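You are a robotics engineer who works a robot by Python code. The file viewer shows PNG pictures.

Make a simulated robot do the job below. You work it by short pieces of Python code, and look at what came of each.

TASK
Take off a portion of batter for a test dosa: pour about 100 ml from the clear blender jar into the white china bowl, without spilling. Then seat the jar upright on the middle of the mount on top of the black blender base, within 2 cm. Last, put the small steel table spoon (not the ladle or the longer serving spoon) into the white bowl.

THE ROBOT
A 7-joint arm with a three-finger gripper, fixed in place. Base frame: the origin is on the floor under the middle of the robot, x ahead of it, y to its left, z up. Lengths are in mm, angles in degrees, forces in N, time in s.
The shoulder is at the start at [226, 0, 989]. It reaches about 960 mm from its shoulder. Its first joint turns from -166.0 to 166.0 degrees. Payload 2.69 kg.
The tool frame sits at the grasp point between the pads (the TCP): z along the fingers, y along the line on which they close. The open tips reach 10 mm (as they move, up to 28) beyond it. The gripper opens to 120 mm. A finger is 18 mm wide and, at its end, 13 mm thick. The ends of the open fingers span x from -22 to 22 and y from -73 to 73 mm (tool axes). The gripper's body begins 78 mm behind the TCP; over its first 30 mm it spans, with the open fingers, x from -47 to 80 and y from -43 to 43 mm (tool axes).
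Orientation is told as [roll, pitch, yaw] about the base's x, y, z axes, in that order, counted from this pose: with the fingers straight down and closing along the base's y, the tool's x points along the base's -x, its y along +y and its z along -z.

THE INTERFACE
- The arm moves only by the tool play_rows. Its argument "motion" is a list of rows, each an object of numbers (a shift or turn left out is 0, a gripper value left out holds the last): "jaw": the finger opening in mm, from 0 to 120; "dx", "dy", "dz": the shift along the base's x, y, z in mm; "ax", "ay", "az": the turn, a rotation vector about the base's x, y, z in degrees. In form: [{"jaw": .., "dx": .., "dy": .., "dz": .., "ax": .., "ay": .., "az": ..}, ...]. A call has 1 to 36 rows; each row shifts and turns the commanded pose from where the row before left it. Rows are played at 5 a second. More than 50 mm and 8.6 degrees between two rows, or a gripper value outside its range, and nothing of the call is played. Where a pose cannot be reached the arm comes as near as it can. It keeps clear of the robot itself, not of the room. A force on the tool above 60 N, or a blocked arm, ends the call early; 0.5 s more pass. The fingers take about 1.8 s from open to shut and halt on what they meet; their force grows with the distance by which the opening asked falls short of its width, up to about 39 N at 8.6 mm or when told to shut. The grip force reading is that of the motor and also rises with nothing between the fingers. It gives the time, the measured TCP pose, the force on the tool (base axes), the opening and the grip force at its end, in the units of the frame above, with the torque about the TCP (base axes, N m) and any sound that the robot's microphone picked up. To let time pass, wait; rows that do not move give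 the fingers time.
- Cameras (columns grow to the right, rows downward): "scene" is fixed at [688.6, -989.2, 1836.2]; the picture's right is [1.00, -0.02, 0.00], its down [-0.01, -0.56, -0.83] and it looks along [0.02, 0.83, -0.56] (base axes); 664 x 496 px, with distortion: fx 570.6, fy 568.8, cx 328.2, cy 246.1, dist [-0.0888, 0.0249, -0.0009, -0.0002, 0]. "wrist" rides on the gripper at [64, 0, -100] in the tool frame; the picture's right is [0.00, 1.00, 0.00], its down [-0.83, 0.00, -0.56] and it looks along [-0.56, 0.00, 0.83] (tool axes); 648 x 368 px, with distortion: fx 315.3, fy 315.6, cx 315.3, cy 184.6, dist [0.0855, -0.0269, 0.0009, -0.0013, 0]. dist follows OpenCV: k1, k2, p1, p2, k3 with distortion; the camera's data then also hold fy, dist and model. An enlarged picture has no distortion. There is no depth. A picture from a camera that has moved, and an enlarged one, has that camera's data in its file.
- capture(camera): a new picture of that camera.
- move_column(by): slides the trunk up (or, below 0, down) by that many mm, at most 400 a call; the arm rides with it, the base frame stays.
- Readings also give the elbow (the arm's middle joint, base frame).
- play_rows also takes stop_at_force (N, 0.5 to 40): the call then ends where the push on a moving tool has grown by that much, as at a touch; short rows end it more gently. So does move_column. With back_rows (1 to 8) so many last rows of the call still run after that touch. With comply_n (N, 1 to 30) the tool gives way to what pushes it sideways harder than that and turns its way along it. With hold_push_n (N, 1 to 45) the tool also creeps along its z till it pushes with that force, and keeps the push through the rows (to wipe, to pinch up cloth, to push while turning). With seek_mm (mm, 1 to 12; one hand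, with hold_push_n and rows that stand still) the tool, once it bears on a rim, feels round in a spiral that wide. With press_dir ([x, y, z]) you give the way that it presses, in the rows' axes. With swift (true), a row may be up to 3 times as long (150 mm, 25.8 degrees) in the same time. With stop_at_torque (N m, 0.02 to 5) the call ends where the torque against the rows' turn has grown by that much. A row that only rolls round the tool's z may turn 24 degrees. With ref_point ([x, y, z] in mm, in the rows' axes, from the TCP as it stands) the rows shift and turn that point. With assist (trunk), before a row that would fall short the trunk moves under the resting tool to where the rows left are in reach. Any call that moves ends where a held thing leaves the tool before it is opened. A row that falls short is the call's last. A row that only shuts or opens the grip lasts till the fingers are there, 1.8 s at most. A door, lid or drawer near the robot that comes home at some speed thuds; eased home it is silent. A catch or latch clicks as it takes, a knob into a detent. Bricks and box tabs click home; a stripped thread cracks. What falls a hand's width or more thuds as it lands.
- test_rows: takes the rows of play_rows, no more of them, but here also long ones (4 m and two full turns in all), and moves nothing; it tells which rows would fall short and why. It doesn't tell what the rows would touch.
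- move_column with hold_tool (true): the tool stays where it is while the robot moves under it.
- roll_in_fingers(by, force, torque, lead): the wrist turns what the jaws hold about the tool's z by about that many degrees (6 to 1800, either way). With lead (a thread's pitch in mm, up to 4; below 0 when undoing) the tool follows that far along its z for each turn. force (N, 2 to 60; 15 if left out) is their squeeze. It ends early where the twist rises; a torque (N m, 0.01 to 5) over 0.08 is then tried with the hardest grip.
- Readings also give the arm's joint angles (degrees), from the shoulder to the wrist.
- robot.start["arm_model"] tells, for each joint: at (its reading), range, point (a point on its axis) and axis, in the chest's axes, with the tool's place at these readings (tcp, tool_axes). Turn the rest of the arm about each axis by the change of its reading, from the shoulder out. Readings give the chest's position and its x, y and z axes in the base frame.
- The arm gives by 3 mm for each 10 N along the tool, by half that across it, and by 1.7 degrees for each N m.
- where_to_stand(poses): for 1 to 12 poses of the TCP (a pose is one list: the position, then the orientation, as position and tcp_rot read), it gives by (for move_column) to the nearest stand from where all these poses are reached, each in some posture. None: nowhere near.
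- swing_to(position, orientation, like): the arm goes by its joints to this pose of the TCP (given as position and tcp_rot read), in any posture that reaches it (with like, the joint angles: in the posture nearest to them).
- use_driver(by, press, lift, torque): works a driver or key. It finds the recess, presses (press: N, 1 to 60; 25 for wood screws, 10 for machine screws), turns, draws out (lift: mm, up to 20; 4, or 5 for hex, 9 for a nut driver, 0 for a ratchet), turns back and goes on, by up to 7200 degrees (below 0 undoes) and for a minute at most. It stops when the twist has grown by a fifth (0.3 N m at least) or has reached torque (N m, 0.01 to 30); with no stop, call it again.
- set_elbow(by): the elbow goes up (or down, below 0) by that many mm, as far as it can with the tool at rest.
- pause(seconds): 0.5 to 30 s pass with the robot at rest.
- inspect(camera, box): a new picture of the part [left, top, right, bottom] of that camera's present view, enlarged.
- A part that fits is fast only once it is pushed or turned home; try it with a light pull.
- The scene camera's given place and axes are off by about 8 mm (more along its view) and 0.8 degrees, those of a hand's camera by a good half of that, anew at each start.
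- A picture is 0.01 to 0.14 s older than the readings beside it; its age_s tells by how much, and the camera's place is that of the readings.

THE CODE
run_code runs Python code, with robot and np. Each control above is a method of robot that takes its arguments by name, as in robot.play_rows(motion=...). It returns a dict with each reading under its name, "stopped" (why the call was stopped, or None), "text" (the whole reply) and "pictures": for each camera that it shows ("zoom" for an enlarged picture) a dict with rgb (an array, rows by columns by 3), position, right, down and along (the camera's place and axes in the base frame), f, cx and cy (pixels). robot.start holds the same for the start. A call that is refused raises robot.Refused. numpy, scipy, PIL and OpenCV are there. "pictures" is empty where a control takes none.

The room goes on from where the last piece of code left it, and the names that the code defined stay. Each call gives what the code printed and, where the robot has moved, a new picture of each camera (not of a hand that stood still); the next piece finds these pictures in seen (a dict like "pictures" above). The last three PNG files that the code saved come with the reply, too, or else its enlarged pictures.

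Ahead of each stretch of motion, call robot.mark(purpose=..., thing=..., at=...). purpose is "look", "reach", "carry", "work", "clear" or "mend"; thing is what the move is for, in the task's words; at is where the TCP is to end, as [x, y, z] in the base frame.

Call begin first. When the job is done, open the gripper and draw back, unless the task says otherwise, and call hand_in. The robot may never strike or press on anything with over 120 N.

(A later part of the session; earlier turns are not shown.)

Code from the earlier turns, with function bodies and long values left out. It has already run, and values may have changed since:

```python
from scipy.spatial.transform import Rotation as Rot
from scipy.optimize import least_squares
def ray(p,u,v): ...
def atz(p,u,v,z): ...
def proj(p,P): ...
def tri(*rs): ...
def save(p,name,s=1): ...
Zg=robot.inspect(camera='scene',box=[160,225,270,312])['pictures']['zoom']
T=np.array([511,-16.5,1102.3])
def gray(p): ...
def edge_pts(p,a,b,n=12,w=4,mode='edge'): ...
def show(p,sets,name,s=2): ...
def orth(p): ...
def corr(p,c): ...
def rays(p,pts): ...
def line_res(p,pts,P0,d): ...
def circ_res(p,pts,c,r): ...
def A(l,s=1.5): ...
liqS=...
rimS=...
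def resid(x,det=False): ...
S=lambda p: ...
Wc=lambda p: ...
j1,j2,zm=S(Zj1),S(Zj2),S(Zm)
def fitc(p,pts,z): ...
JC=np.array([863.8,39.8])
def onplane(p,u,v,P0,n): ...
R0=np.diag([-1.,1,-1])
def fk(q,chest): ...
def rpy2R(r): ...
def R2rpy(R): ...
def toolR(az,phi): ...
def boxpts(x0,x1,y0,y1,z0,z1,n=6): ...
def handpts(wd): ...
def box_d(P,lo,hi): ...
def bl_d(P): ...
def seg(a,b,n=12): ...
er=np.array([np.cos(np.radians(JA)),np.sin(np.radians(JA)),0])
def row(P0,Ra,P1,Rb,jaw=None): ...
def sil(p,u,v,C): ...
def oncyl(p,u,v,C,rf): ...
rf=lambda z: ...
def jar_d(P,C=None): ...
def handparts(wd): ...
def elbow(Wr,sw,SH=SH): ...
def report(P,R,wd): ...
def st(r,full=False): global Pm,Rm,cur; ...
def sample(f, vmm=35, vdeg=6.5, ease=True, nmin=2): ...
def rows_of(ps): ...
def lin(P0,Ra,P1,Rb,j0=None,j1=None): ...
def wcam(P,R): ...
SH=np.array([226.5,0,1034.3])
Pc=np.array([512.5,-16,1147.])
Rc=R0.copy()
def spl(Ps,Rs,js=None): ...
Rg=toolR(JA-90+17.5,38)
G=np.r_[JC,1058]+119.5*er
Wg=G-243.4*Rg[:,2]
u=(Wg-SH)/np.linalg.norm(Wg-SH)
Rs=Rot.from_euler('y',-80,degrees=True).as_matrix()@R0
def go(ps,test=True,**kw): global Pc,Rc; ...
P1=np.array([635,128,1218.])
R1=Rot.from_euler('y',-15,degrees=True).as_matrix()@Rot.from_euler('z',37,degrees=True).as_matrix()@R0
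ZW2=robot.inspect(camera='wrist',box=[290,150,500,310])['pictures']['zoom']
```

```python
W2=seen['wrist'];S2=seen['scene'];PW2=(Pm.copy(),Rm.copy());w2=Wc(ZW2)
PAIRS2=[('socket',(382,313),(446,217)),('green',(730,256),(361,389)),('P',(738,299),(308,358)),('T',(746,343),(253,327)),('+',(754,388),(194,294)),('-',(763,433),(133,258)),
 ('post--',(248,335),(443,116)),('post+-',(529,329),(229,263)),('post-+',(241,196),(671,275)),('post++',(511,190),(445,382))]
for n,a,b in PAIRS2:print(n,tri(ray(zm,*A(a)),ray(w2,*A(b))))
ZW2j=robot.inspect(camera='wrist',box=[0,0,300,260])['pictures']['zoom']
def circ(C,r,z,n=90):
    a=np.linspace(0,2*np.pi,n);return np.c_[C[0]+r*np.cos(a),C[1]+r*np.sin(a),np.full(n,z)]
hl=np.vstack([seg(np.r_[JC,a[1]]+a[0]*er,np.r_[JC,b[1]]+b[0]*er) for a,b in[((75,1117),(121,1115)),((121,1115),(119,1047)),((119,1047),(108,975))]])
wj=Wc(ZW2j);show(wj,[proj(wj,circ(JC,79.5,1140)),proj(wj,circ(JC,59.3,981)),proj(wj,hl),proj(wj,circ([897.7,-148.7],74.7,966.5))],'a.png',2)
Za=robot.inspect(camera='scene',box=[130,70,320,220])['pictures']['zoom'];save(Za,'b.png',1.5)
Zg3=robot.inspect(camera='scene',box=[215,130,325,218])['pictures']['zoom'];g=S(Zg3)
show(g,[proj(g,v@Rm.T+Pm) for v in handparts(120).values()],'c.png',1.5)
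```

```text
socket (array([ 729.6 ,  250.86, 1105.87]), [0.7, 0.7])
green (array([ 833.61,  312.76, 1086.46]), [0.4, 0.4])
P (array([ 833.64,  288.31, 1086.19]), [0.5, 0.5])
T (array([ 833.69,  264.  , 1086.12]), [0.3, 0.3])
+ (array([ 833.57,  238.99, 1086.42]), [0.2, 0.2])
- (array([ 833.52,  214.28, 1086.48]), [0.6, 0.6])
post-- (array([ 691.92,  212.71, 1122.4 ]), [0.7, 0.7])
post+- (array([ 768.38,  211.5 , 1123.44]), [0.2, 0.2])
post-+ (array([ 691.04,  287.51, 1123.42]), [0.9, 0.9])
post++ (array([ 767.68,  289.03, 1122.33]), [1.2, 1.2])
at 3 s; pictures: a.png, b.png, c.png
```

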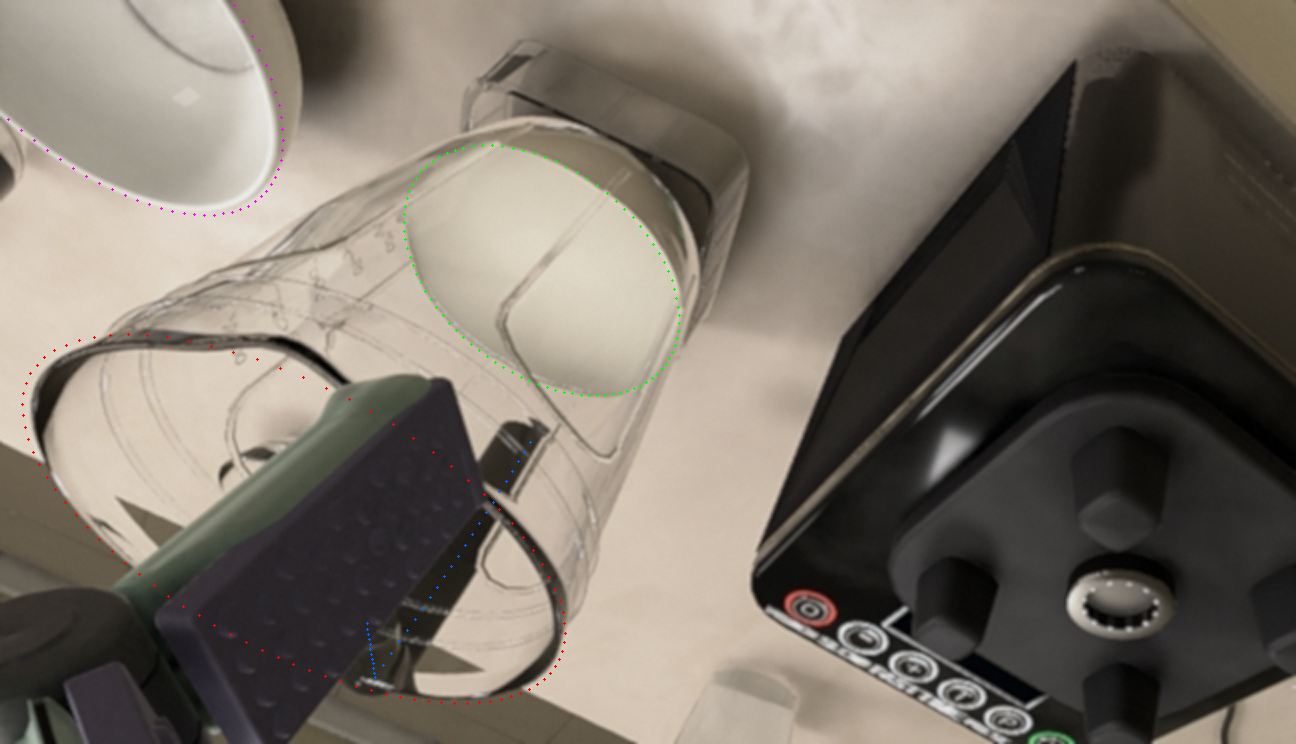

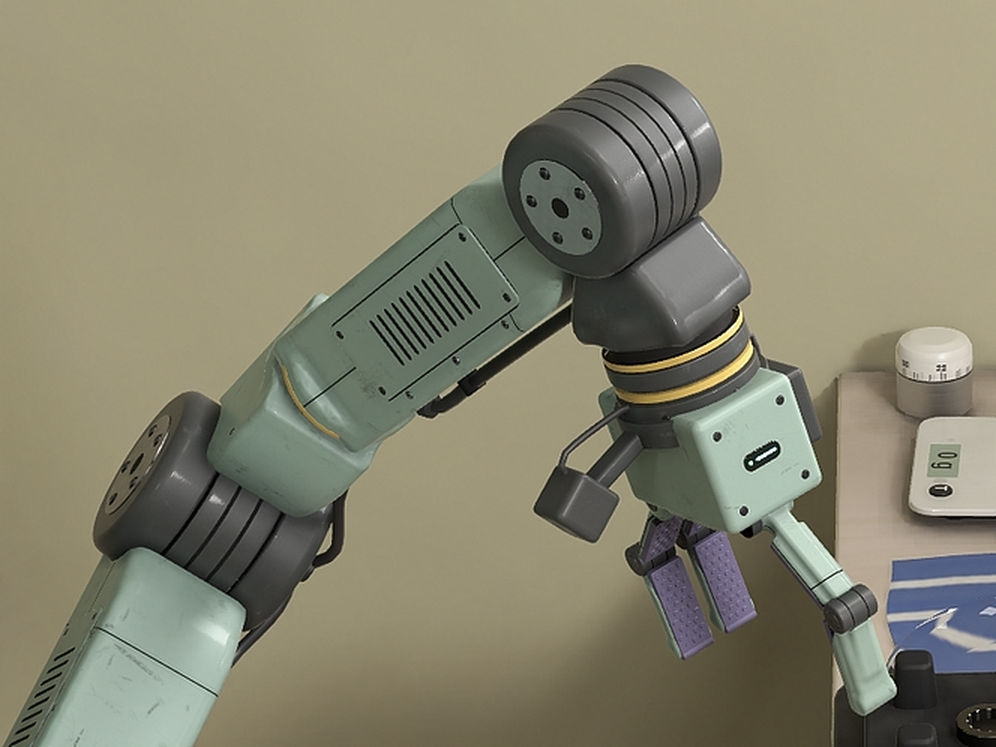

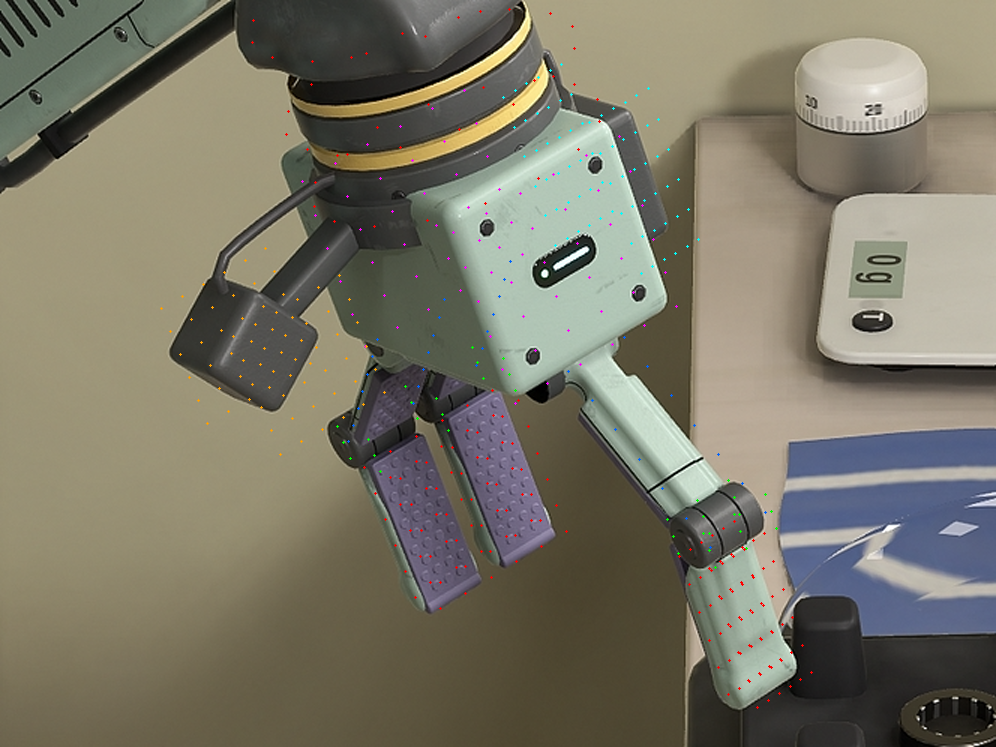

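```python
def toolray(p,u,v,P,R):
    o,d=ray(p,u,v);return R.T@(o-P),R.T@d
for a,b in[((444,152),(487,228)),((594,148),(595,165)),((462,281),(532,356)),((609,277),(639,293)),((568,693),(768,692)),((709,375),(553,537)),((638,376),(503,566))]:
    print(tri(toolray(S(Zg),*A(a),T+[1.3,.3,0],R0),toolray(S(Zg3),*A(b),*PW2)))
rimW=A([(31,410),(40,372),(75,346),(120,333),(38,450),(70,505),(110,549),(430,701),(480,699),(530,685),(558,655),(563,610),(550,565),(520,522),(490,488)],2)
liqW2=A([(404,215),(420,172),(470,147),(520,150),(580,176),(640,230),(675,290),(679,340),(655,382),(610,396),(550,386),(480,347),(425,282)],2)
def f(x):return np.r_[circ_res(j1,rimS,x[:3],x[3]),circ_res(wj,rimW,x[:3],x[3])]
s=least_squares(f,[*JC,1140,79]);print('rim',s.x,s.fun.round(1))
def f(x):return np.r_[circ_res(j2,liqS,x[:3],x[3]),circ_res(wj,liqW2,x[:3],x[3])]
s=least_squares(f,[*JC,981,59]);print('liq',s.x,s.fun.round(1))
print('spout',tri(ray(j1,*A((91,277))),ray(wj,*A((296,338),2))))
print('hbot',tri(ray(j1,*A((780,686))),ray(wj,*A((522,437),2))))
```

```text
(array([  18.95,  -40.35, -126.39]), [0.0, 0.0])
(array([ -15.1 ,  -39.79, -126.18]), [0.0, 0.0])
(array([ 19.04, -40.14, -90.49]), [0.2, 0.2])
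(array([-15.03, -39.97, -90.33]), [0.0, 0.0])
(array([  1.82, -67.79,  11.28]), [0.1, 0.1])
(array([-20.03,  64.2 ,  12.64]), [0.7, 0.7])
(array([-1.76, 62.51, 11.19]), [0.7, 0.7])
rim [ 863.69   40.6  1139.36   79.59] [-2.2  0.3  1.   1.3  1.5  0.1 -0.7 -0.8 -0.8  0.4  0.9  0.7  0.3 -0.1 -0.9 -0.8 -1.  -0.7 -0.7  0.4 -0.3  0.7  1.7  0.6 -1.5 -1.6 -1.7 -1.   1.   1.5  2.4]
liq [864.1   40.51 980.2   59.31] [ 0.3  0.1 -0.5  1.4  0.1 -1.8  0.7  2.8 -0.4 -1.9  0.2  0.9  0.8  1.   1.   0.3 -0.2 -1.  -1.9 -0.6  0.3  1.7  0.6 -1.1 -1.6 -1.2]
spout (array([ 775.63,   22.83, 1140.55]), [2.1, 2.1])
hbot (array([966.94,  61.31, 977.56]), [1.0, 1.0])
at 3 s; pictures: none, as the robot has not moved
```

```python
JC=np.array([863.9,40.5]);MC=np.array([729.7,250.4])
def rbox_d(P,c,h,r,z1):
    d=np.abs(P[:,:2]-c)-(np.array(h)-r);dxy=np.linalg.norm(np.maximum(d,0),axis=1)+np.minimum(d.max(1),0)-r;dz=P[:,2]-z1
    return np.hypot(np.maximum(dxy,0),np.maximum(dz,0))+np.minimum(np.maximum(dxy,dz),0)
print('blender',[atz(zm,*A(q),1076) for q in[(88,535),(170,582),(640,574),(857,545)]],[atz(w2,*A(q),1080) for q in[(0,190),(200,332),(380,418)]])
def bl_d(P):
    d=[rbox_d(P,[751,253],[108,96],18,1088),rbox_d(P,MC,[65,65],20,1099)]+[rbox_d(P,MC+[a,b],[11,11],4,1124) for a in(-38.3,38.3) for b in(-38.3,38.3)]
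    return np.min(d,0)
_hp=handparts
def handparts(wd):
    h=_hp(wd);h['block']=np.r_[boxpts(-27,27,-42.5,42.5,-136,-80),boxpts(-27,27,-20,20,-136,-80)];return h
def report(P,R,wd,C=None):
    Wr=P-235.4*R[:,2];hp={k:v@R.T+P for k,v in handparts(wd).items()};Hh=np.vstack(list(hp.values()))
    jd=[round(float(jar_d(v,C).min())) for k,v in hp.items()]
    return f"{P.round()} L{np.linalg.norm(Wr-SH):.0f} jar{jd} blH {bl_d(Hh).min():.0f} arm {[round(float(bl_d(seg(elbow(Wr,s,SH),Wr,40)).min()-45)) for s in(-20,0,30,60)]}"
def E(a): return np.array([np.cos(np.radians(a)),np.sin(np.radians(a)),0])
for C in (JC,JC+[5,-12]):
  for ha in(35,40,45,50):
    for phi,zg in((45,1058),(50,1053)):
      for psi in (0,5):
        R=toolR(ha-90+psi,phi);G=np.r_[C,zg]+118.5*E(ha)
        print(C,ha,phi,psi,report(G-8*R[:,2],R,40,C))
```

```text
blender [array([ 647.62,  187.55, 1076.  ]), array([ 669.83,  163.39, 1076.  ]), array([ 795.89,  161.9 , 1076.  ]), array([ 855.69,  173.64, 1076.  ])] [array([ 844.41,  167.88, 1080.  ]), array([ 858.34,  258.11, 1080.  ]), array([ 850.53,  336.78, 1080.  ])]
[863.9  40.5] 35 45 0 [ 958.  113. 1064.] L710 jar[11, 5, 7, 8, 54, 35, 48] blH 26 arm [-6, 7, 26, 39]
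[863.9  40.5] 35 45 5 [ 957.  113. 1064.] L697 jar[11, 5, 5, 3, 47, 32, 41] blH 21 arm [-7, 11, 36, 53]
[863.9  40.5] 35 50 0 [ 958.  113. 1059.] L717 jar[11, 6, 7, 5, 51, 31, 43] blH 30 arm [2, 12, 26, 38]
[863.9  40.5] 35 50 5 [ 958.  112. 1059.] L704 jar[12, 5, 5, 0, 45, 29, 37] blH 25 arm [-2, 14, 37, 54]
[863.9  40.5] 40 45 0 [ 951.  121. 1064.] L694 jar[11, 5, 7, 8, 54, 35, 48] blH 15 arm [-4, 14, 38, 55]
[863.9  40.5] 40 45 5 [ 951.  121. 1064.] L680 jar[11, 5, 5, 3, 47, 32, 41] blH 11 arm [-3, 18, 44, 62]
[863.9  40.5] 40 50 0 [ 951.  121. 1059.] L701 jar[11, 6, 7, 5, 51, 31, 43] blH 20 arm [-1, 16, 40, 56]
[863.9  40.5] 40 50 5 [ 951.  120. 1059.] L689 jar[12, 5, 5, 0, 45, 29, 37] blH 15 arm [-1, 19, 47, 65]
[863.9  40.5] 45 45 0 [ 944.  128. 1064.] L677 jar[11, 5, 7, 8, 54, 35, 48] blH 5 arm [2, 22, 47, 63]
[863.9  40.5] 45 45 5 [ 943.  128. 1064.] L664 jar[11, 5, 5, 3, 47, 32, 41] blH 3 arm [2, 24, 50, 63]
[863.9  40.5] 45 50 0 [ 944.  128. 1059.] L686 jar[11, 6, 7, 5, 51, 31, 43] blH 9 arm [2, 22, 49, 67]
[863.9  40.5] 45 50 5 [ 944.  128. 1059.] L674 jar[12, 5, 5, 0, 45, 29, 37] blH 7 arm [2, 25, 53, 71]
[863.9  40.5] 50 45 0 [ 936.  135. 1064.] L660 jar[11, 5, 7, 8, 54, 35, 48] blH 3 arm [8, 28, 53, 64]
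[863.9  40.5] 50 45 5 [ 935.  135. 1064.] L647 jar[11, 5, 5, 3, 47, 32, 41] blH 3 arm [7, 28, 55, 63]
[863.9  40.5] 50 50 0 [ 936.  135. 1059.] L670 jar[11, 6, 7, 5, 51, 31, 43] blH 6 arm [6, 28, 56, 72]
[863.9  40.5] 50 50 5 [ 936.  134. 1059.] L659 jar[12, 5, 5, 0, 45, 29, 37] blH 6 arm [6, 30, 59, 72]
[868.9  28.5] 35 45 0 [ 963.  101. 1064.] L711 jar[11, 5, 7, 8, 54, 35, 48] blH 31 arm [-8, 6, 25, 40]
[868.9  28.5] 35 45 5 [ 962.  101. 1064.] L697 jar[11, 5, 5, 3, 47, 32, 41] blH 25 arm [-9, 10, 35, 53]
[868.9  28.5] 35 50 0 [ 963.  101. 1059.] L717 jar[11, 6, 7, 5, 51, 31, 43] blH 35 arm [4, 13, 27, 40]
[868.9  28.5] 35 50 5 [ 963.  100. 1059.] L705 jar[12, 5, 5, 0, 45, 29, 37] blH 31 arm [-3, 13, 37, 55]
[868.9  28.5] 40 45 0 [ 956.  109. 1064.] L694 jar[11, 5, 7, 8, 54, 35, 48] blH 20 arm [-7, 12, 37, 55]
[868.9  28.5] 40 45 5 [ 956.  109. 1064.] L681 jar[11, 5, 5, 3, 47, 32, 41] blH 16 arm [-7, 15, 43, 62]
[868.9  28.5] 40 50 0 [ 956.  109. 1059.] L702 jar[11, 6, 7, 5, 51, 31, 43] blH 24 arm [-2, 15, 39, 57]
[868.9  28.5] 40 50 5 [ 956.  108. 1059.] L690 jar[12, 5, 5, 0, 45, 29, 37] blH 21 arm [-2, 18, 46, 66]
[868.9  28.5] 45 45 0 [ 949.  116. 1064.] L677 jar[11, 5, 7, 8, 54, 35, 48] blH 10 arm [-3, 18, 45, 62]
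[868.9  28.5] 45 45 5 [ 948.  116. 1064.] L664 jar[11, 5, 5, 3, 47, 32, 41] blH 9 arm [-2, 20, 49, 63]
[868.9  28.5] 45 50 0 [ 949.  116. 1059.] L686 jar[11, 6, 7, 5, 51, 31, 43] blH 14 arm [-1, 20, 48, 67]
[868.9  28.5] 45 50 5 [ 949.  116. 1059.] L675 jar[12, 5, 5, 0, 45, 29, 37] blH 14 arm [0, 23, 53, 71]
[868.9  28.5] 50 45 0 [ 941.  123. 1064.] L660 jar[11, 5, 7, 8, 54, 35, 48] blH 3 arm [2, 24, 51, 63]
[868.9  28.5] 50 45 5 [ 940.  123. 1064.] L648 jar[11, 5, 5, 3, 47, 32, 41] blH 3 arm [2, 25, 54, 63]
[868.9  28.5] 50 50 0 [ 941.  123. 1059.] L670 jar[11, 6, 7, 5, 51, 31, 43] blH 6 arm [2, 25, 55, 72]
[868.9  28.5] 50 50 5 [ 941.  122. 1059.] L659 jar[12, 5, 5, 0, 45, 29, 37] blH 7 arm [3, 27, 58, 72]
at 3 s; pictures: none, as the robot has not moved
```

```python
def Rz(a):return Rot.from_euler('z',a,degrees=True).as_matrix()
def Rax(v,a):return Rot.from_rotvec(np.array(v,float)/np.linalg.norm(v)*np.radians(a)).as_matrix()
al=130
Rr=Rax(E(al+90),5)@toolR(al+90,104);Pr=np.r_[JC,1127]+76.5*E(al)-15*Rr[:,2]
print(Rr[:,2],Rr[:,2]@E(al),Pr)
a=sample(spl([Pc,Pr-[45,-8,-62],Pr-[8,-1,-40],Pr],[Rc,Rr,Rr,Rr],[120,40,36,36]),vmm=24)
def swivel(P,R,C,ang,sh):
    C3=np.r_[C,0];return lambda s:(C3+np.r_[sh,0]*s+Rz(ang*s)@(P-C3),Rz(ang*s)@R,None)
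b=sample(swivel(Pr,Rr,JC,28,np.array([3,-10.])),vmm=8,vdeg=4)
Rg=toolR(-50,48);G=np.r_[JC+[3,-10],1055]+118.5*E(40)
c=sample(spl([b[-1][0],b[-1][0]+[0,0,45],[870,140,1180],G-70*Rg[:,2],G-8*Rg[:,2]],[b[-1][1],b[-1][1],toolR(-60,58),Rg,Rg]))
print(len(a),len(b),len(c))
tt=robot.test_rows(motion=[row(Pc,Rc,Pr,Rr)]+rows_of(b)+rows_of(c))['text'];print(tt)
if 'every' in tt:
    robot.mark(purpose='reach',thing='blender jar (rim, to swivel its handle within reach)',at=Pr.round().tolist())
    go(a)
    Zx=robot.inspect(camera='scene',box=[320,180,450,290])['pictures']['zoom'];save(Zx,'a.png',1.5)
```

```text
[ 0.24  0.09 -0.97] -0.08456684470846293 [ 811.13   97.74 1141.5 ]
13 11 20
every row is in reach
time: 6.1 | position: [812.3, 95.5, 1142.5] | tcp_rot: [-5.2, -13.9, 41.1] | contact_force: [-0.5, -0.4, -0.4] | wrist_torque: [-0.01, 0.04, 0.02] | width: 35.0 | gripper_force: 0.1 | joint angles: [-48.0, 116.7, 71.5, 69.8, 81.1, 105.4, 112.6] | elbow: [464.9, 213.4, 1205.0] | joints allow a turn about the tool's z of: [60.0, -280.0] | trunk travel left (down, up): [-611.0, 2.0] | chest position: [126.2, -0.1, 1034.7] | chest axes: [[1.0, 0.0, -0.0002], [0.0, 1.0, 0.0], [0.0002, 0.0, 1.0]]
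cmd [ 811.13   97.74 1141.5 ] [ -5.15 -13.95  41.24] err [ 1.17 -2.24  1.  ] [-0.06  0.   -0.16]
at 6 s; pictures: scene, wrist, a.png
```

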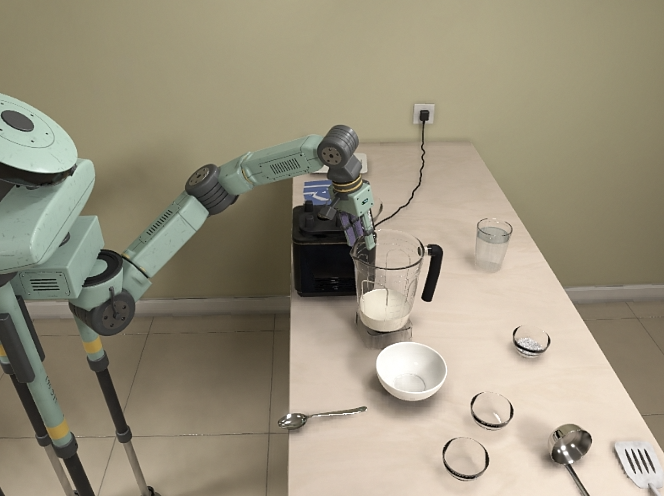

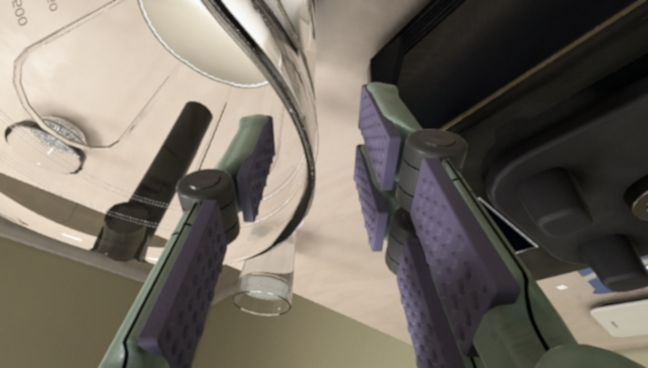

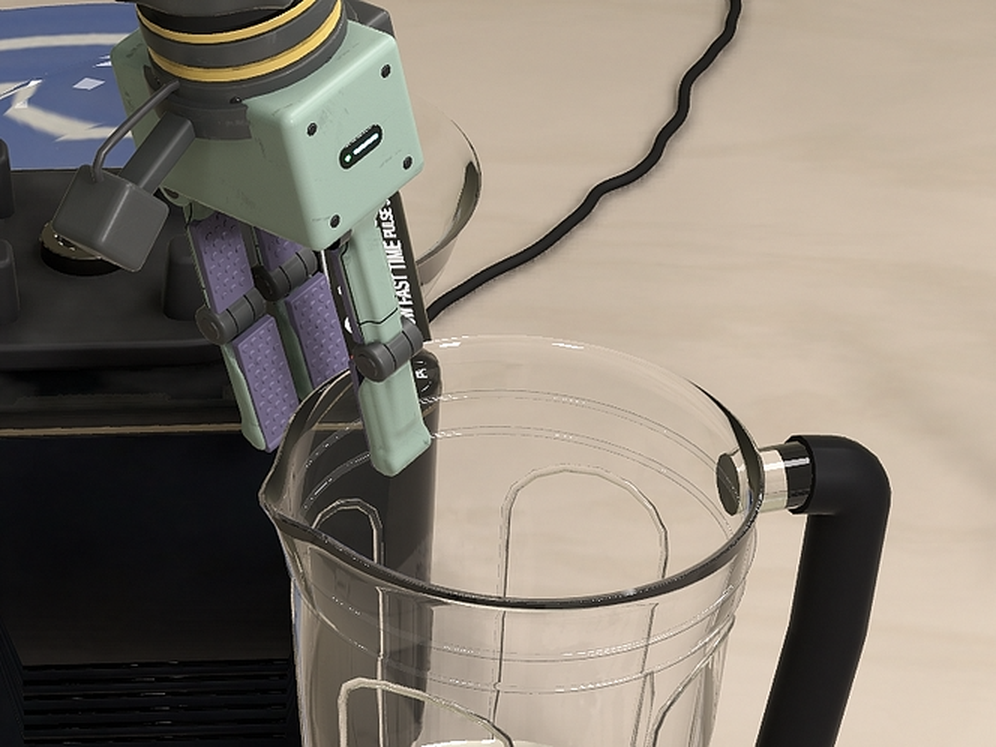

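```python
W3=seen['wrist'];w3=Wc(W3)
print('hbot',tri(ray(j1,*A((780,686))),ray(w3,198,113)))
print('rim in tool',[Rm.T@(atz(w3,*q,1138)-Pm) for q in[(314,170),(307,170),(292,100),(290,232)]])
show(w3,[proj(w3,circ(JC,79.5,1139)),proj(w3,circ(JC,59.3,980.5)),proj(w3,hl)],'a.png',2)
robot.mark(purpose='work',thing='blender jar (swivel its handle within reach)',at=b[-1][0].round().tolist())
st(robot.play_rows(motion=[{'jaw':0}]));
```

```text
hbot (array([968.35,  65.92, 974.38]), [0.5, 0.5])
rim in tool [array([0.14, 3.15, 4.33]), array([-0.06,  0.59,  4.62]), array([28.17, -3.62, -2.02]), array([-40.19,  -7.66,  15.34])]
time: 7.2 | position: [812.0, 98.4, 1141.5] | tcp_rot: [-5.5, -13.6, 42.1] | contact_force: [3.0, 0.3, 0.9] | mean force: [1.14, -0.47, 0.19] | wrist_torque: [-0.11, -0.01, 0.31] | width: 4.4 | gripper_force: 37.3 | joint angles: [-48.0, 116.6, 71.5, 69.7, 81.1, 105.2, 112.0] | elbow: [464.9, 213.4, 1205.0] | joints allow a turn about the tool's z of: [60.0, -280.0] | trunk travel left (down, up): [-611.0, 2.0] | chest position: [126.2, -0.1, 1034.7] | chest axes: [[1.0, 0.0, -0.0002], [0.0, 1.0, 0.0], [0.0002, 0.0, 1.0]]
at 7 s; pictures: scene, wrist, a.png
```

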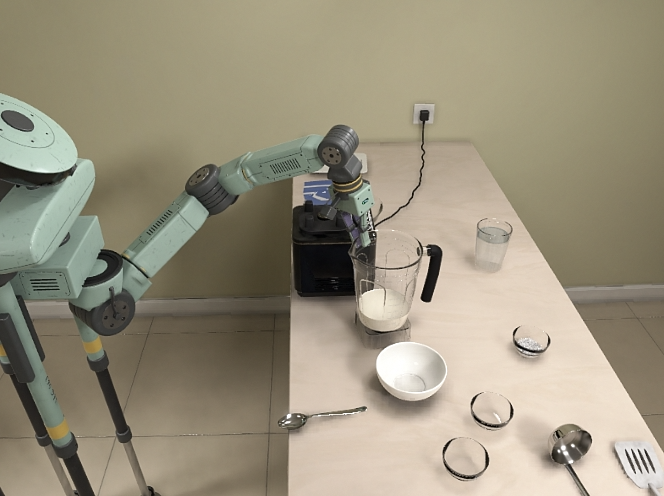

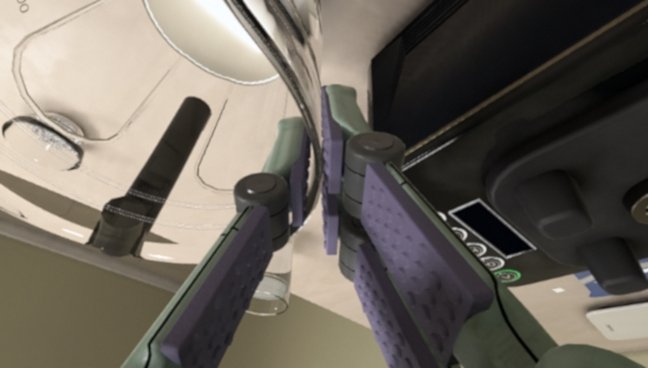

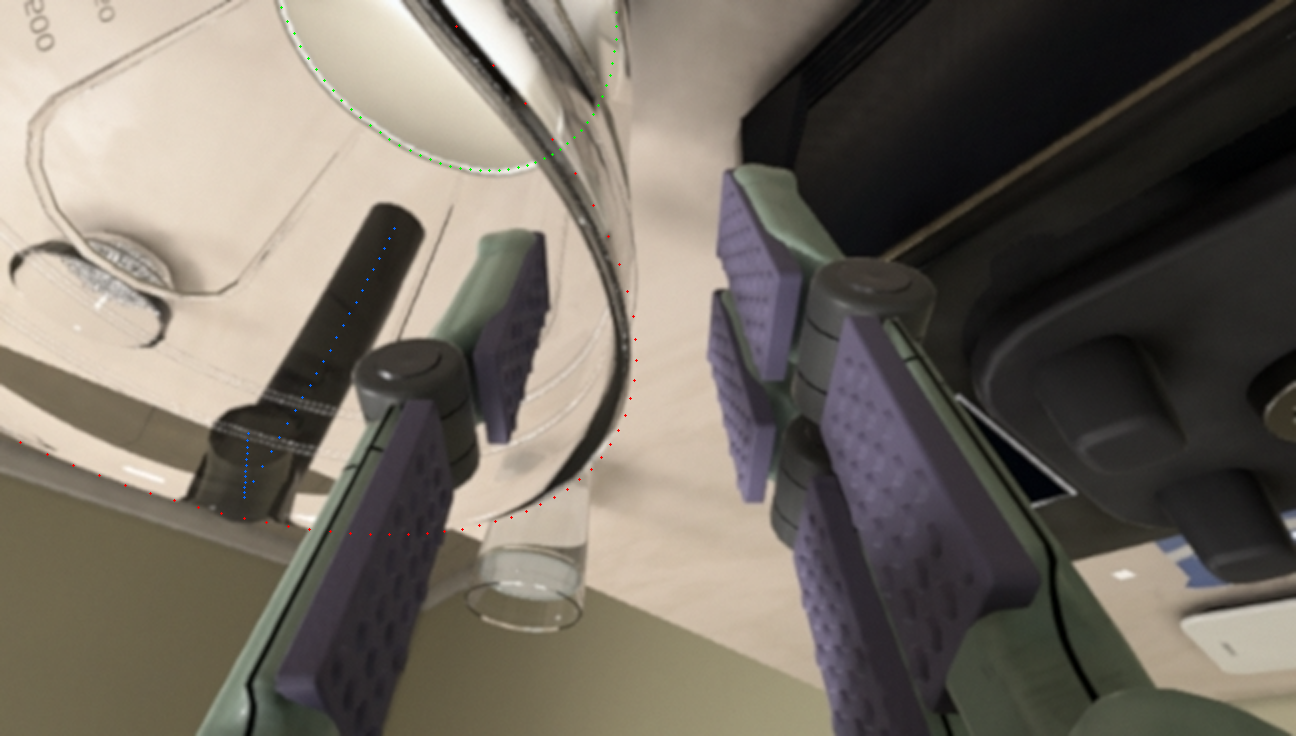

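```python
b=sample(swivel(Pc,Rc,JC,30,np.array([3,-9.])),vmm=8,vdeg=4)
go(b)
Zx=robot.inspect(camera='scene',box=[320,215,470,355])['pictures']['zoom'];save(Zx,'a.png',1.5)
```

```text
time: 9.6 | position: [792.4, 54.0, 1141.3] | tcp_rot: [-5.1, -14.0, 70.8] | contact_force: [-0.5, -0.6, 0.6] | wrist_torque: [0.1, 0.03, -0.2] | width: 4.1 | gripper_force: 36.8 | joint angles: [-42.9, 120.8, 76.2, 71.4, 79.1, 109.7, 78.0] | elbow: [472.2, 184.4, 1227.6] | joints allow a turn about the tool's z of: [90.0, -250.0] | trunk travel left (down, up): [-611.0, 2.0] | chest position: [126.1, -0.2, 1034.7] | chest axes: [[1.0, 0.0, 0.0001], [0.0, 1.0, 0.0001], [-0.0001, -0.0001, 1.0]]
cmd [ 792.58   54.69 1141.5 ] [ -5.15 -13.95  71.24] err [-0.18 -0.69 -0.2 ] [ 0.07  0.03 -0.43]
at 10 s; pictures: scene, wrist, a.png
```

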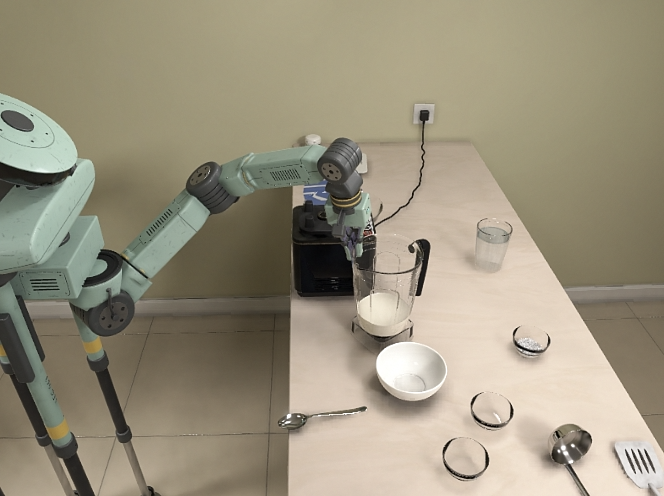

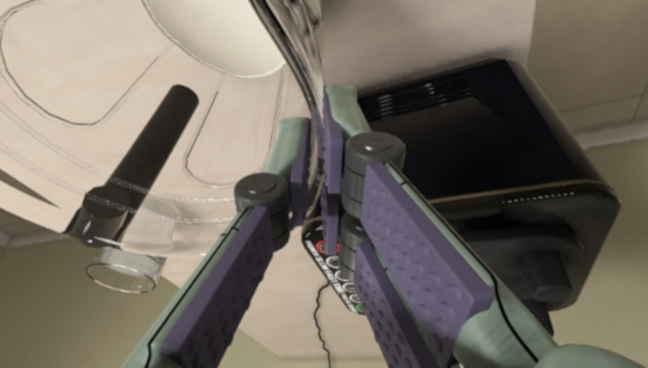

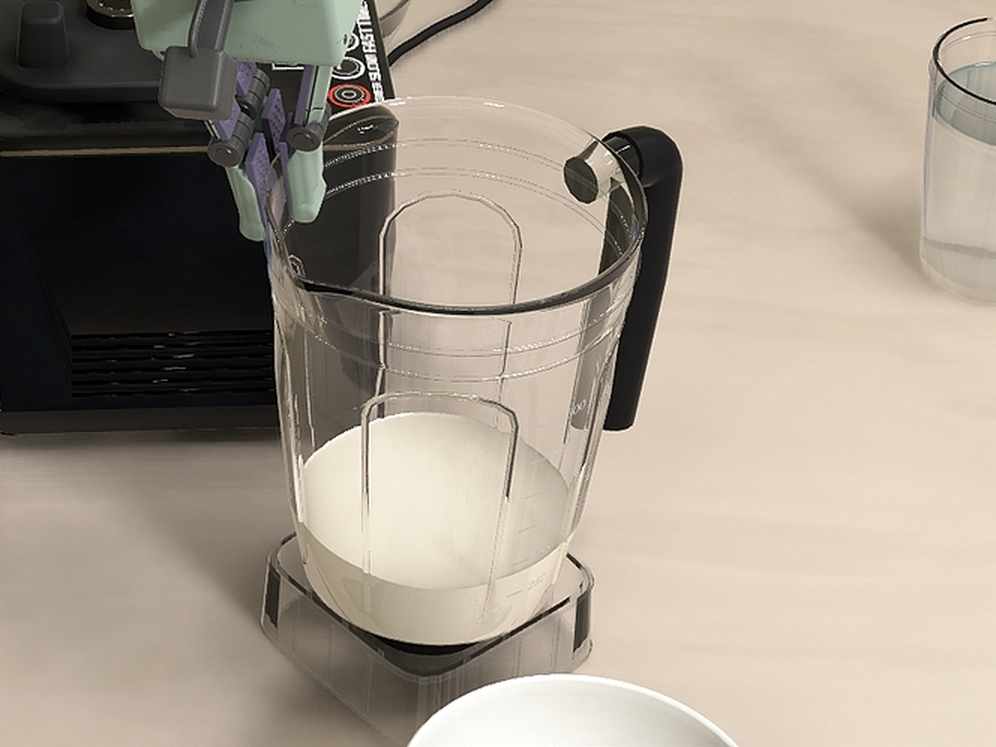

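```python
zx=S(Zx);w4=Wc(seen['wrist'])
print(fitc(zx,A([(400,98),(450,96),(520,108),(580,133),(645,205),(638,250),(600,290),(540,311),(480,316),(420,311),(350,110)]),1139.4))
print(fitc(zx,A([(303,470),(340,432),(420,412),(480,421),(540,455),(573,505),(560,548),(510,577),(440,587),(380,576),(325,548)]),980.2))
print('stub in',tri(ray(zx,*A((581,179))),ray(w4,100,222)))
print('hbot',tri(ray(zx,*A((615,416))),ray(w4,184,99)))
print('old stub',tri(ray(j1,*A((714,264))),ray(w3,123,238)))
print([atz(zx,*A(q),900) for q in[(263,630),(370,735),(570,678),(592,650)]])
```

```text
(array([857.68,  23.69,  79.78]), np.float64(1.8562579080565484))
(array([859.23,  25.61,  59.8 ]), np.float64(2.034245885395592))
stub in (array([ 920.35,   68.19, 1125.01]), [5.3, 5.3])
hbot (array([951.2 ,  88.91, 972.88]), [0.4, 0.4])
old stub (array([ 938.77,   60.67, 1122.45]), [5.6, 5.6])
[array([785.72,  30.86, 900.  ]), array([827.4 , -38.28, 900.  ]), array([920.5 ,  -6.37, 900.  ]), array([933.35,  11.3 , 900.  ])]
at 10 s; pictures: none, as the robot has not moved
```

```python
JC0=JC.copy();JC=np.array([858.8,25.2]);HA=34.7
for phi,zg in((42,1060),(45,1058),(48,1055),(50,1053),(54,1048)):
    for psi in (-3,0,3):
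        R=toolR(HA-90+psi,phi);G=np.r_[JC,zg]+119.5*E(HA)
        print(phi,psi,report(G-8*R[:,2],R,40))
```

```text
42 -3 [ 954.   98. 1065.] L707 jar[12, 7, 8, 14, 61, 39, 55] blH 24 arm [-12, 3, 23, 38]
42 0 [ 954.   98. 1065.] L699 jar[12, 6, 8, 11, 57, 37, 51] blH 20 arm [-12, 5, 29, 46]
42 3 [ 953.   98. 1065.] L690 jar[12, 6, 7, 8, 53, 35, 46] blH 17 arm [-12, 8, 34, 52]
45 -3 [ 954.   98. 1064.] L711 jar[12, 7, 8, 12, 59, 37, 52] blH 27 arm [-8, 6, 25, 39]
45 0 [ 954.   98. 1064.] L703 jar[12, 6, 8, 9, 55, 36, 48] blH 24 arm [-8, 9, 32, 48]
45 3 [ 954.   98. 1064.] L694 jar[12, 6, 7, 6, 51, 34, 44] blH 21 arm [-8, 11, 37, 55]
48 -3 [ 954.   98. 1061.] L714 jar[12, 7, 8, 10, 57, 35, 49] blH 29 arm [-2, 9, 26, 40]
48 0 [ 954.   98. 1061.] L706 jar[12, 6, 8, 7, 53, 33, 46] blH 26 arm [-5, 11, 33, 50]
48 3 [ 954.   97. 1061.] L699 jar[12, 6, 7, 4, 49, 32, 42] blH 24 arm [-5, 13, 38, 57]
50 -3 [ 954.   98. 1059.] L717 jar[12, 7, 8, 8, 56, 33, 47] blH 31 arm [3, 12, 27, 40]
50 0 [ 954.   97. 1059.] L709 jar[12, 7, 8, 6, 52, 32, 44] blH 28 arm [-2, 13, 34, 50]
50 3 [ 954.   97. 1059.] L702 jar[13, 6, 7, 3, 48, 31, 40] blH 26 arm [-3, 14, 39, 58]
54 -3 [ 955.   97. 1054.] L721 jar[13, 7, 8, 6, 53, 30, 43] blH 34 arm [17, 22, 31, 39]
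54 0 [ 954.   97. 1054.] L714 jar[13, 7, 8, 3, 50, 29, 40] blH 31 arm [7, 18, 35, 51]
54 3 [ 954.   97. 1054.] L707 jar[13, 7, 7, 1, 46, 28, 36] blH 30 arm [3, 17, 40, 59]
at 10 s; pictures: none, as the robot has not moved
```

```python
Rg=toolR(HA-90,48);G=np.r_[JC,1055]+119.5*E(HA)
Ppre=G-70*Rg[:,2]+3*E(HA)
c=sample(spl([Pc,Pc-42*Rc[:,2],[835,125,1185],[895,150,1150],Ppre],[Rc,Rc,Rax([0,1,0],-10)@toolR(-82,66),toolR(-57,50),Rg],[40]*5),vmm=22)
ok=True
for P,R,j in c:print(report(P,R,40))
print(robot.test_rows(motion=rows_of(c))['text'])
```

```text
[ 793.   55. 1141.] L625 jar[-41, 15, 21, 72, 89, 77, 119] blH 71 arm [85, 135, 201, 244]
[ 791.   53. 1148.] L628 jar[-41, 21, 28, 79, 96, 84, 125] blH 76 arm [88, 139, 205, 249]
[ 789.   50. 1163.] L634 jar[-40, 36, 42, 93, 110, 99, 140] blH 86 arm [96, 147, 214, 258]
[ 786.   47. 1182.] L643 jar[13, 54, 62, 113, 130, 120, 161] blH 101 arm [107, 157, 225, 270]
[ 792.   59. 1184.] L652 jar[14, 55, 65, 117, 130, 126, 165] blH 93 arm [114, 161, 219, 258]
[ 799.   73. 1184.] L661 jar[13, 56, 64, 119, 130, 131, 169] blH 85 arm [120, 162, 211, 245]
[ 806.   85. 1185.] L671 jar[13, 57, 65, 121, 130, 134, 171] blH 78 arm [124, 158, 202, 231]
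[ 813.   97. 1185.] L679 jar[15, 59, 66, 123, 131, 137, 173] blH 72 arm [125, 154, 192, 218]
[ 820.  108. 1185.] L687 jar[16, 61, 67, 124, 133, 140, 175] blH 68 arm [123, 149, 183, 205]
[ 827.  117. 1185.] L694 jar[18, 63, 68, 126, 135, 143, 176] blH 65 arm [120, 144, 173, 193]
[ 834.  124. 1185.] L699 jar[19, 64, 69, 127, 137, 145, 177] blH 64 arm [117, 138, 165, 182]
[ 841.  130. 1184.] L702 jar[19, 64, 69, 127, 136, 146, 177] blH 63 arm [114, 133, 157, 172]
[ 850.  135. 1181.] L705 jar[17, 61, 66, 125, 135, 145, 175] blH 60 arm [108, 126, 148, 162]
[ 860.  141. 1175.] L706 jar[13, 57, 62, 120, 131, 141, 170] blH 54 arm [101, 117, 138, 151]
[ 874.  147. 1165.] L709 jar[9, 49, 54, 111, 125, 135, 161] blH 47 arm [90, 105, 125, 136]
[ 891.  150. 1153.] L712 jar[4, 41, 46, 100, 116, 125, 149] blH 43 arm [77, 91, 108, 118]
[ 907.  147. 1139.] L714 jar[6, 30, 35, 85, 105, 112, 134] blH 43 arm [63, 75, 91, 101]
[ 920.  141. 1123.] L714 jar[9, 18, 22, 69, 93, 97, 117] blH 42 arm [49, 61, 76, 87]
[ 929.  136. 1112.] L714 jar[13, 14, 17, 58, 85, 86, 105] blH 42 arm [39, 51, 66, 77]
[ 933.  133. 1107.] L715 jar[15, 15, 17, 53, 82, 82, 100] blH 42 arm [34, 46, 61, 72]
every row is in reach
at 10 s; pictures: scene, wrist
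```

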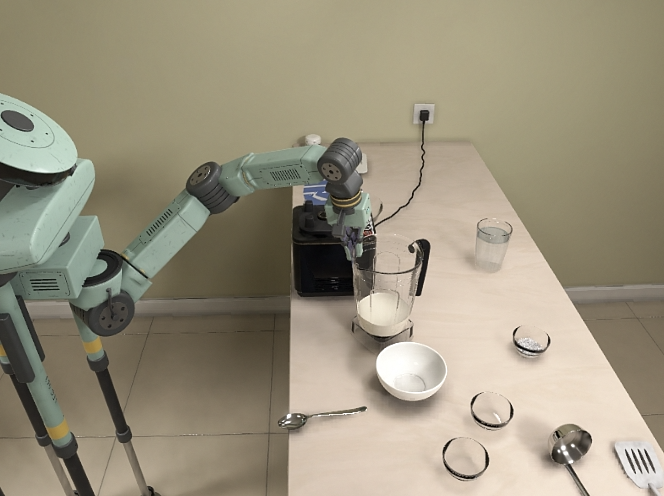

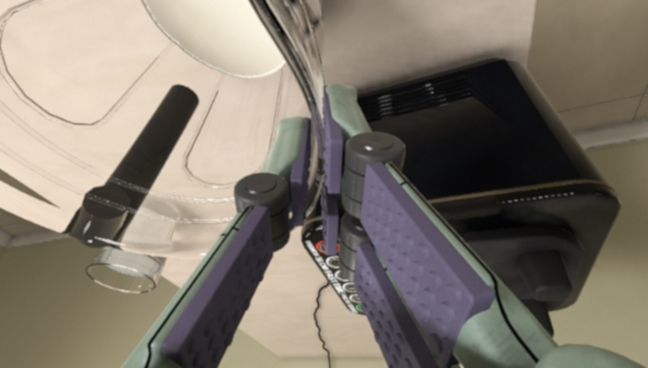

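```python
def handle_d(P,C=None,ha=None):
    C=JC if C is None else C;ha=HA if ha is None else ha
    hl=np.vstack([seg(np.r_[C,a[1]]+a[0]*E(ha),np.r_[C,b[1]]+b[0]*E(ha),25) for a,b in[((75,1117),(121,1115)),((121,1115),(119,1047)),((119,1047),(109,975))]])
    return (np.linalg.norm(P[:,None]-hl[None],axis=2).min()-14).round(1)
def allpts(P,R,w):return np.vstack(list(handparts(w).values()))@R.T+P
Ppre=G-84*Rg[:,2]+2*E(HA)
c=sample(spl([Pc,Pc-44*Rc[:,2],[835,127,1187],[890,161,1156],Ppre],[Rc,Rc,Rax([0,1,0],-10)@toolR(-82,66),toolR(-54,50),Rg],[40]*5),vmm=22)
cl=[(jar_d(allpts(P,R,40)).min().round(),handle_d(allpts(P,R,40)),np.linalg.norm(P-235.4*R[:,2]-SH).round()) for P,R,j in c];print(np.array(cl).T)
if min(x[0] for x in cl[3:])>8 and min(x[1] for x in cl)>8:
    robot.mark(purpose='clear',thing='blender jar (rim)',at=(Pc-44*Rc[:,2]).round().tolist())
    st(robot.play_rows(motion=[{'jaw':40}]))
    robot.mark(purpose='reach',thing='blender jar (handle)',at=(G-8*Rg[:,2]).round().tolist())
    go(c)
    Zx=robot.inspect(camera='scene',box=[320,200,470,355])['pictures']['zoom'];save(Zx,'a.png',1.5)
```

```text
[[-41.  -41.  -40.   15.   15.   14.   16.   17.   19.   21.   22.   23.   22.   21.   18.   15.   13.   12.   13.   14. ]
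 [ 76.3  78.3  83.9  94.6  88.2  82.   77.4  74.1  71.4  70.3  70.5  71.6  73.3  74.   70.9  58.6  42.2  23.7  12.1   7.7]
 [625.  628.  634.  643.  654.  664.  674.  683.  691.  697.  701.  703.  703.  703.  703.  706.  711.  713.  715.  716. ]]
at 10 s; pictures: none, as the robot has not moved
```

```python
robot.mark(purpose='clear',thing='blender jar (rim)',at=(Pc-44*Rc[:,2]).round().tolist())
st(robot.play_rows(motion=[{'jaw':40}]))
robot.mark(purpose='reach',thing='blender jar (handle)',at=(G-8*Rg[:,2]).round().tolist())
if cur['width']>30: go(c)
Zx=robot.inspect(camera='scene',box=[320,200,470,355])['pictures']['zoom'];save(Zx,'a.png',1.5)
```

```text
time: 10.5 | position: [792.5, 54.0, 1141.4] | tcp_rot: [-5.0, -13.9, 71.3] | contact_force: [0.2, 0.0, -0.7] | mean force: [-0.38, 0.03, -0.76] | wrist_torque: [0.01, -0.04, -0.03] | width: 40.1 | gripper_force: 0.0 | joint angles: [-42.8, 120.8, 76.4, 71.3, 79.1, 109.8, 77.6] | elbow: [473.4, 181.3, 1227.0] | joints allow a turn about the tool's z of: [90.0, -250.0] | trunk travel left (down, up): [-611.0, 2.0] | chest position: [126.1, -0.1, 1034.7] | chest axes: [[1.0, 0.0, 0.0], [0.0, 1.0, 0.0], [0.0, 0.0, 1.0]]
time: 14.8 | position: [926.2, 140.0, 1118.4] | tcp_rot: [0.0, 42.2, 124.8] | contact_force: [-0.4, 0.2, 0.6] | wrist_torque: [0.02, -0.01, -0.01] | width: 40.1 | gripper_force: 0.0 | joint angles: [-38.0, 106.1, 67.0, 28.7, 65.5, 92.7, 54.6] | elbow: [516.4, 184.8, 1148.2] | joints allow a turn about the tool's z of: [110.0, -230.0] | trunk travel left (down, up): [-611.0, 2.0] | chest position: [126.1, -0.1, 1034.7] | chest axes: [[1.0, 0.0, 0.0001], [0.0, 1.0, 0.0], [-0.0001, 0.0, 1.0]]
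cmd [ 926.69  140.58 1117.42] [ -0.   42.  124.7] err [-0.49 -0.58  0.98] [-0.16 -0.11  0.1 ]
at 15 s; pictures: scene, wrist, a.png
```

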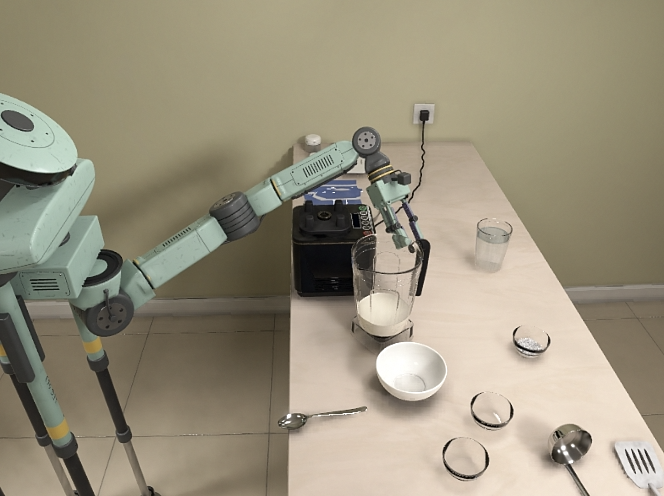

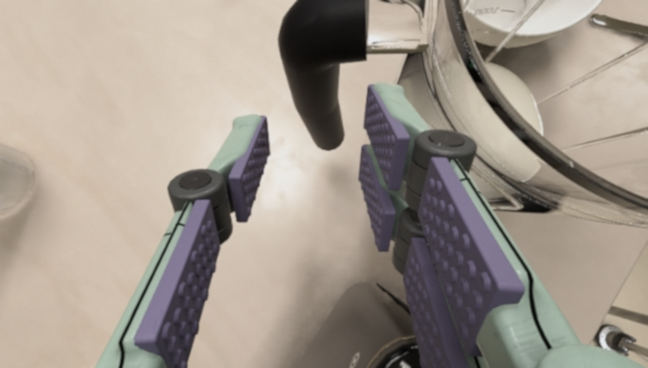

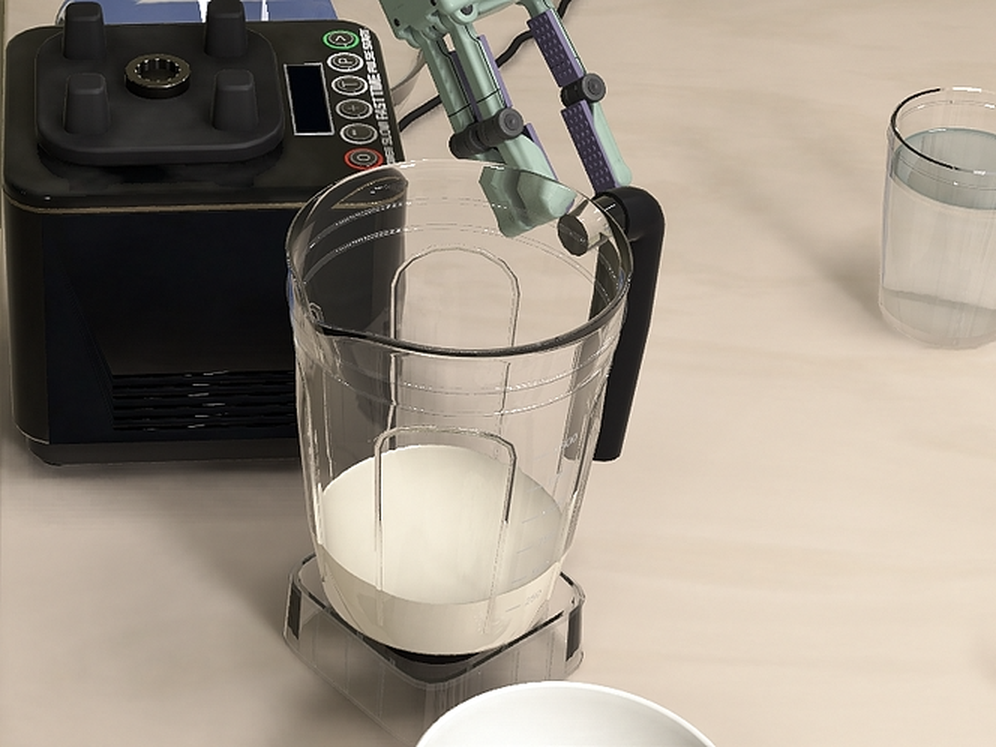

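```python
W5=seen['wrist'];w5=Wc(W5);PW5=(Pm.copy(),Rm.copy())
Z5=robot.inspect(camera='wrist',box=[230,0,520,190])['pictures']['zoom'];z5=Wc(Z5)
def hline(off=0):return np.vstack([seg(np.r_[JC,a[1]]+(a[0]+off)*E(HA),np.r_[JC,b[1]]+(b[0]+off)*E(HA)) for a,b in[((75,1117),(121,1115)),((121,1115),(119,1047)),((119,1047),(109,975))]])
show(z5,[proj(z5,circ(JC,79.5,1139)),proj(z5,hline(14)),proj(z5,hline()),proj(z5,hline(-14)),proj(z5,circ(JC,59.3,980.5))],'a.png',2)
st(robot.set_elbow(by=55))
def swv():
    Wr=Pm-235.4*Rm[:,2];d=Wr-SH;u=d/np.linalg.norm(d);l=np.cross([0,0,1],u);l/=np.linalg.norm(l);e=np.array(cur['elbow'])-SH
    return 'swivel %.0f, forearm clearance %.0f'%(np.degrees(np.arctan2(e@np.cross(u,l),e@l)),bl_d(seg(np.array(cur['elbow']),Wr,40)).min()-45)
print(swv())
```

```text
time: 16.8 | position: [926.5, 140.2, 1118.4] | tcp_rot: [0.0, 41.9, 124.8] | contact_force: [0.0, -0.4, 0.0] | wrist_torque: [-0.04, 0.0, -0.02] | width: 40.1 | gripper_force: 0.0 | joint angles: [-35.7, 120.1, 126.9, 27.6, 6.2, 84.9, 66.1] | elbow: [504.6, 167.2, 1195.2] | trunk travel left (down, up): [-611.0, 2.0] | chest position: [125.9, 0.3, 1033.4] | chest axes: [[1.0, 0.0, -0.0001], [0.0, 1.0, 0.0], [0.0001, 0.0, 1.0]]
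swivel 39, forearm clearance 73
at 17 s; pictures: scene, wrist, a.png
```

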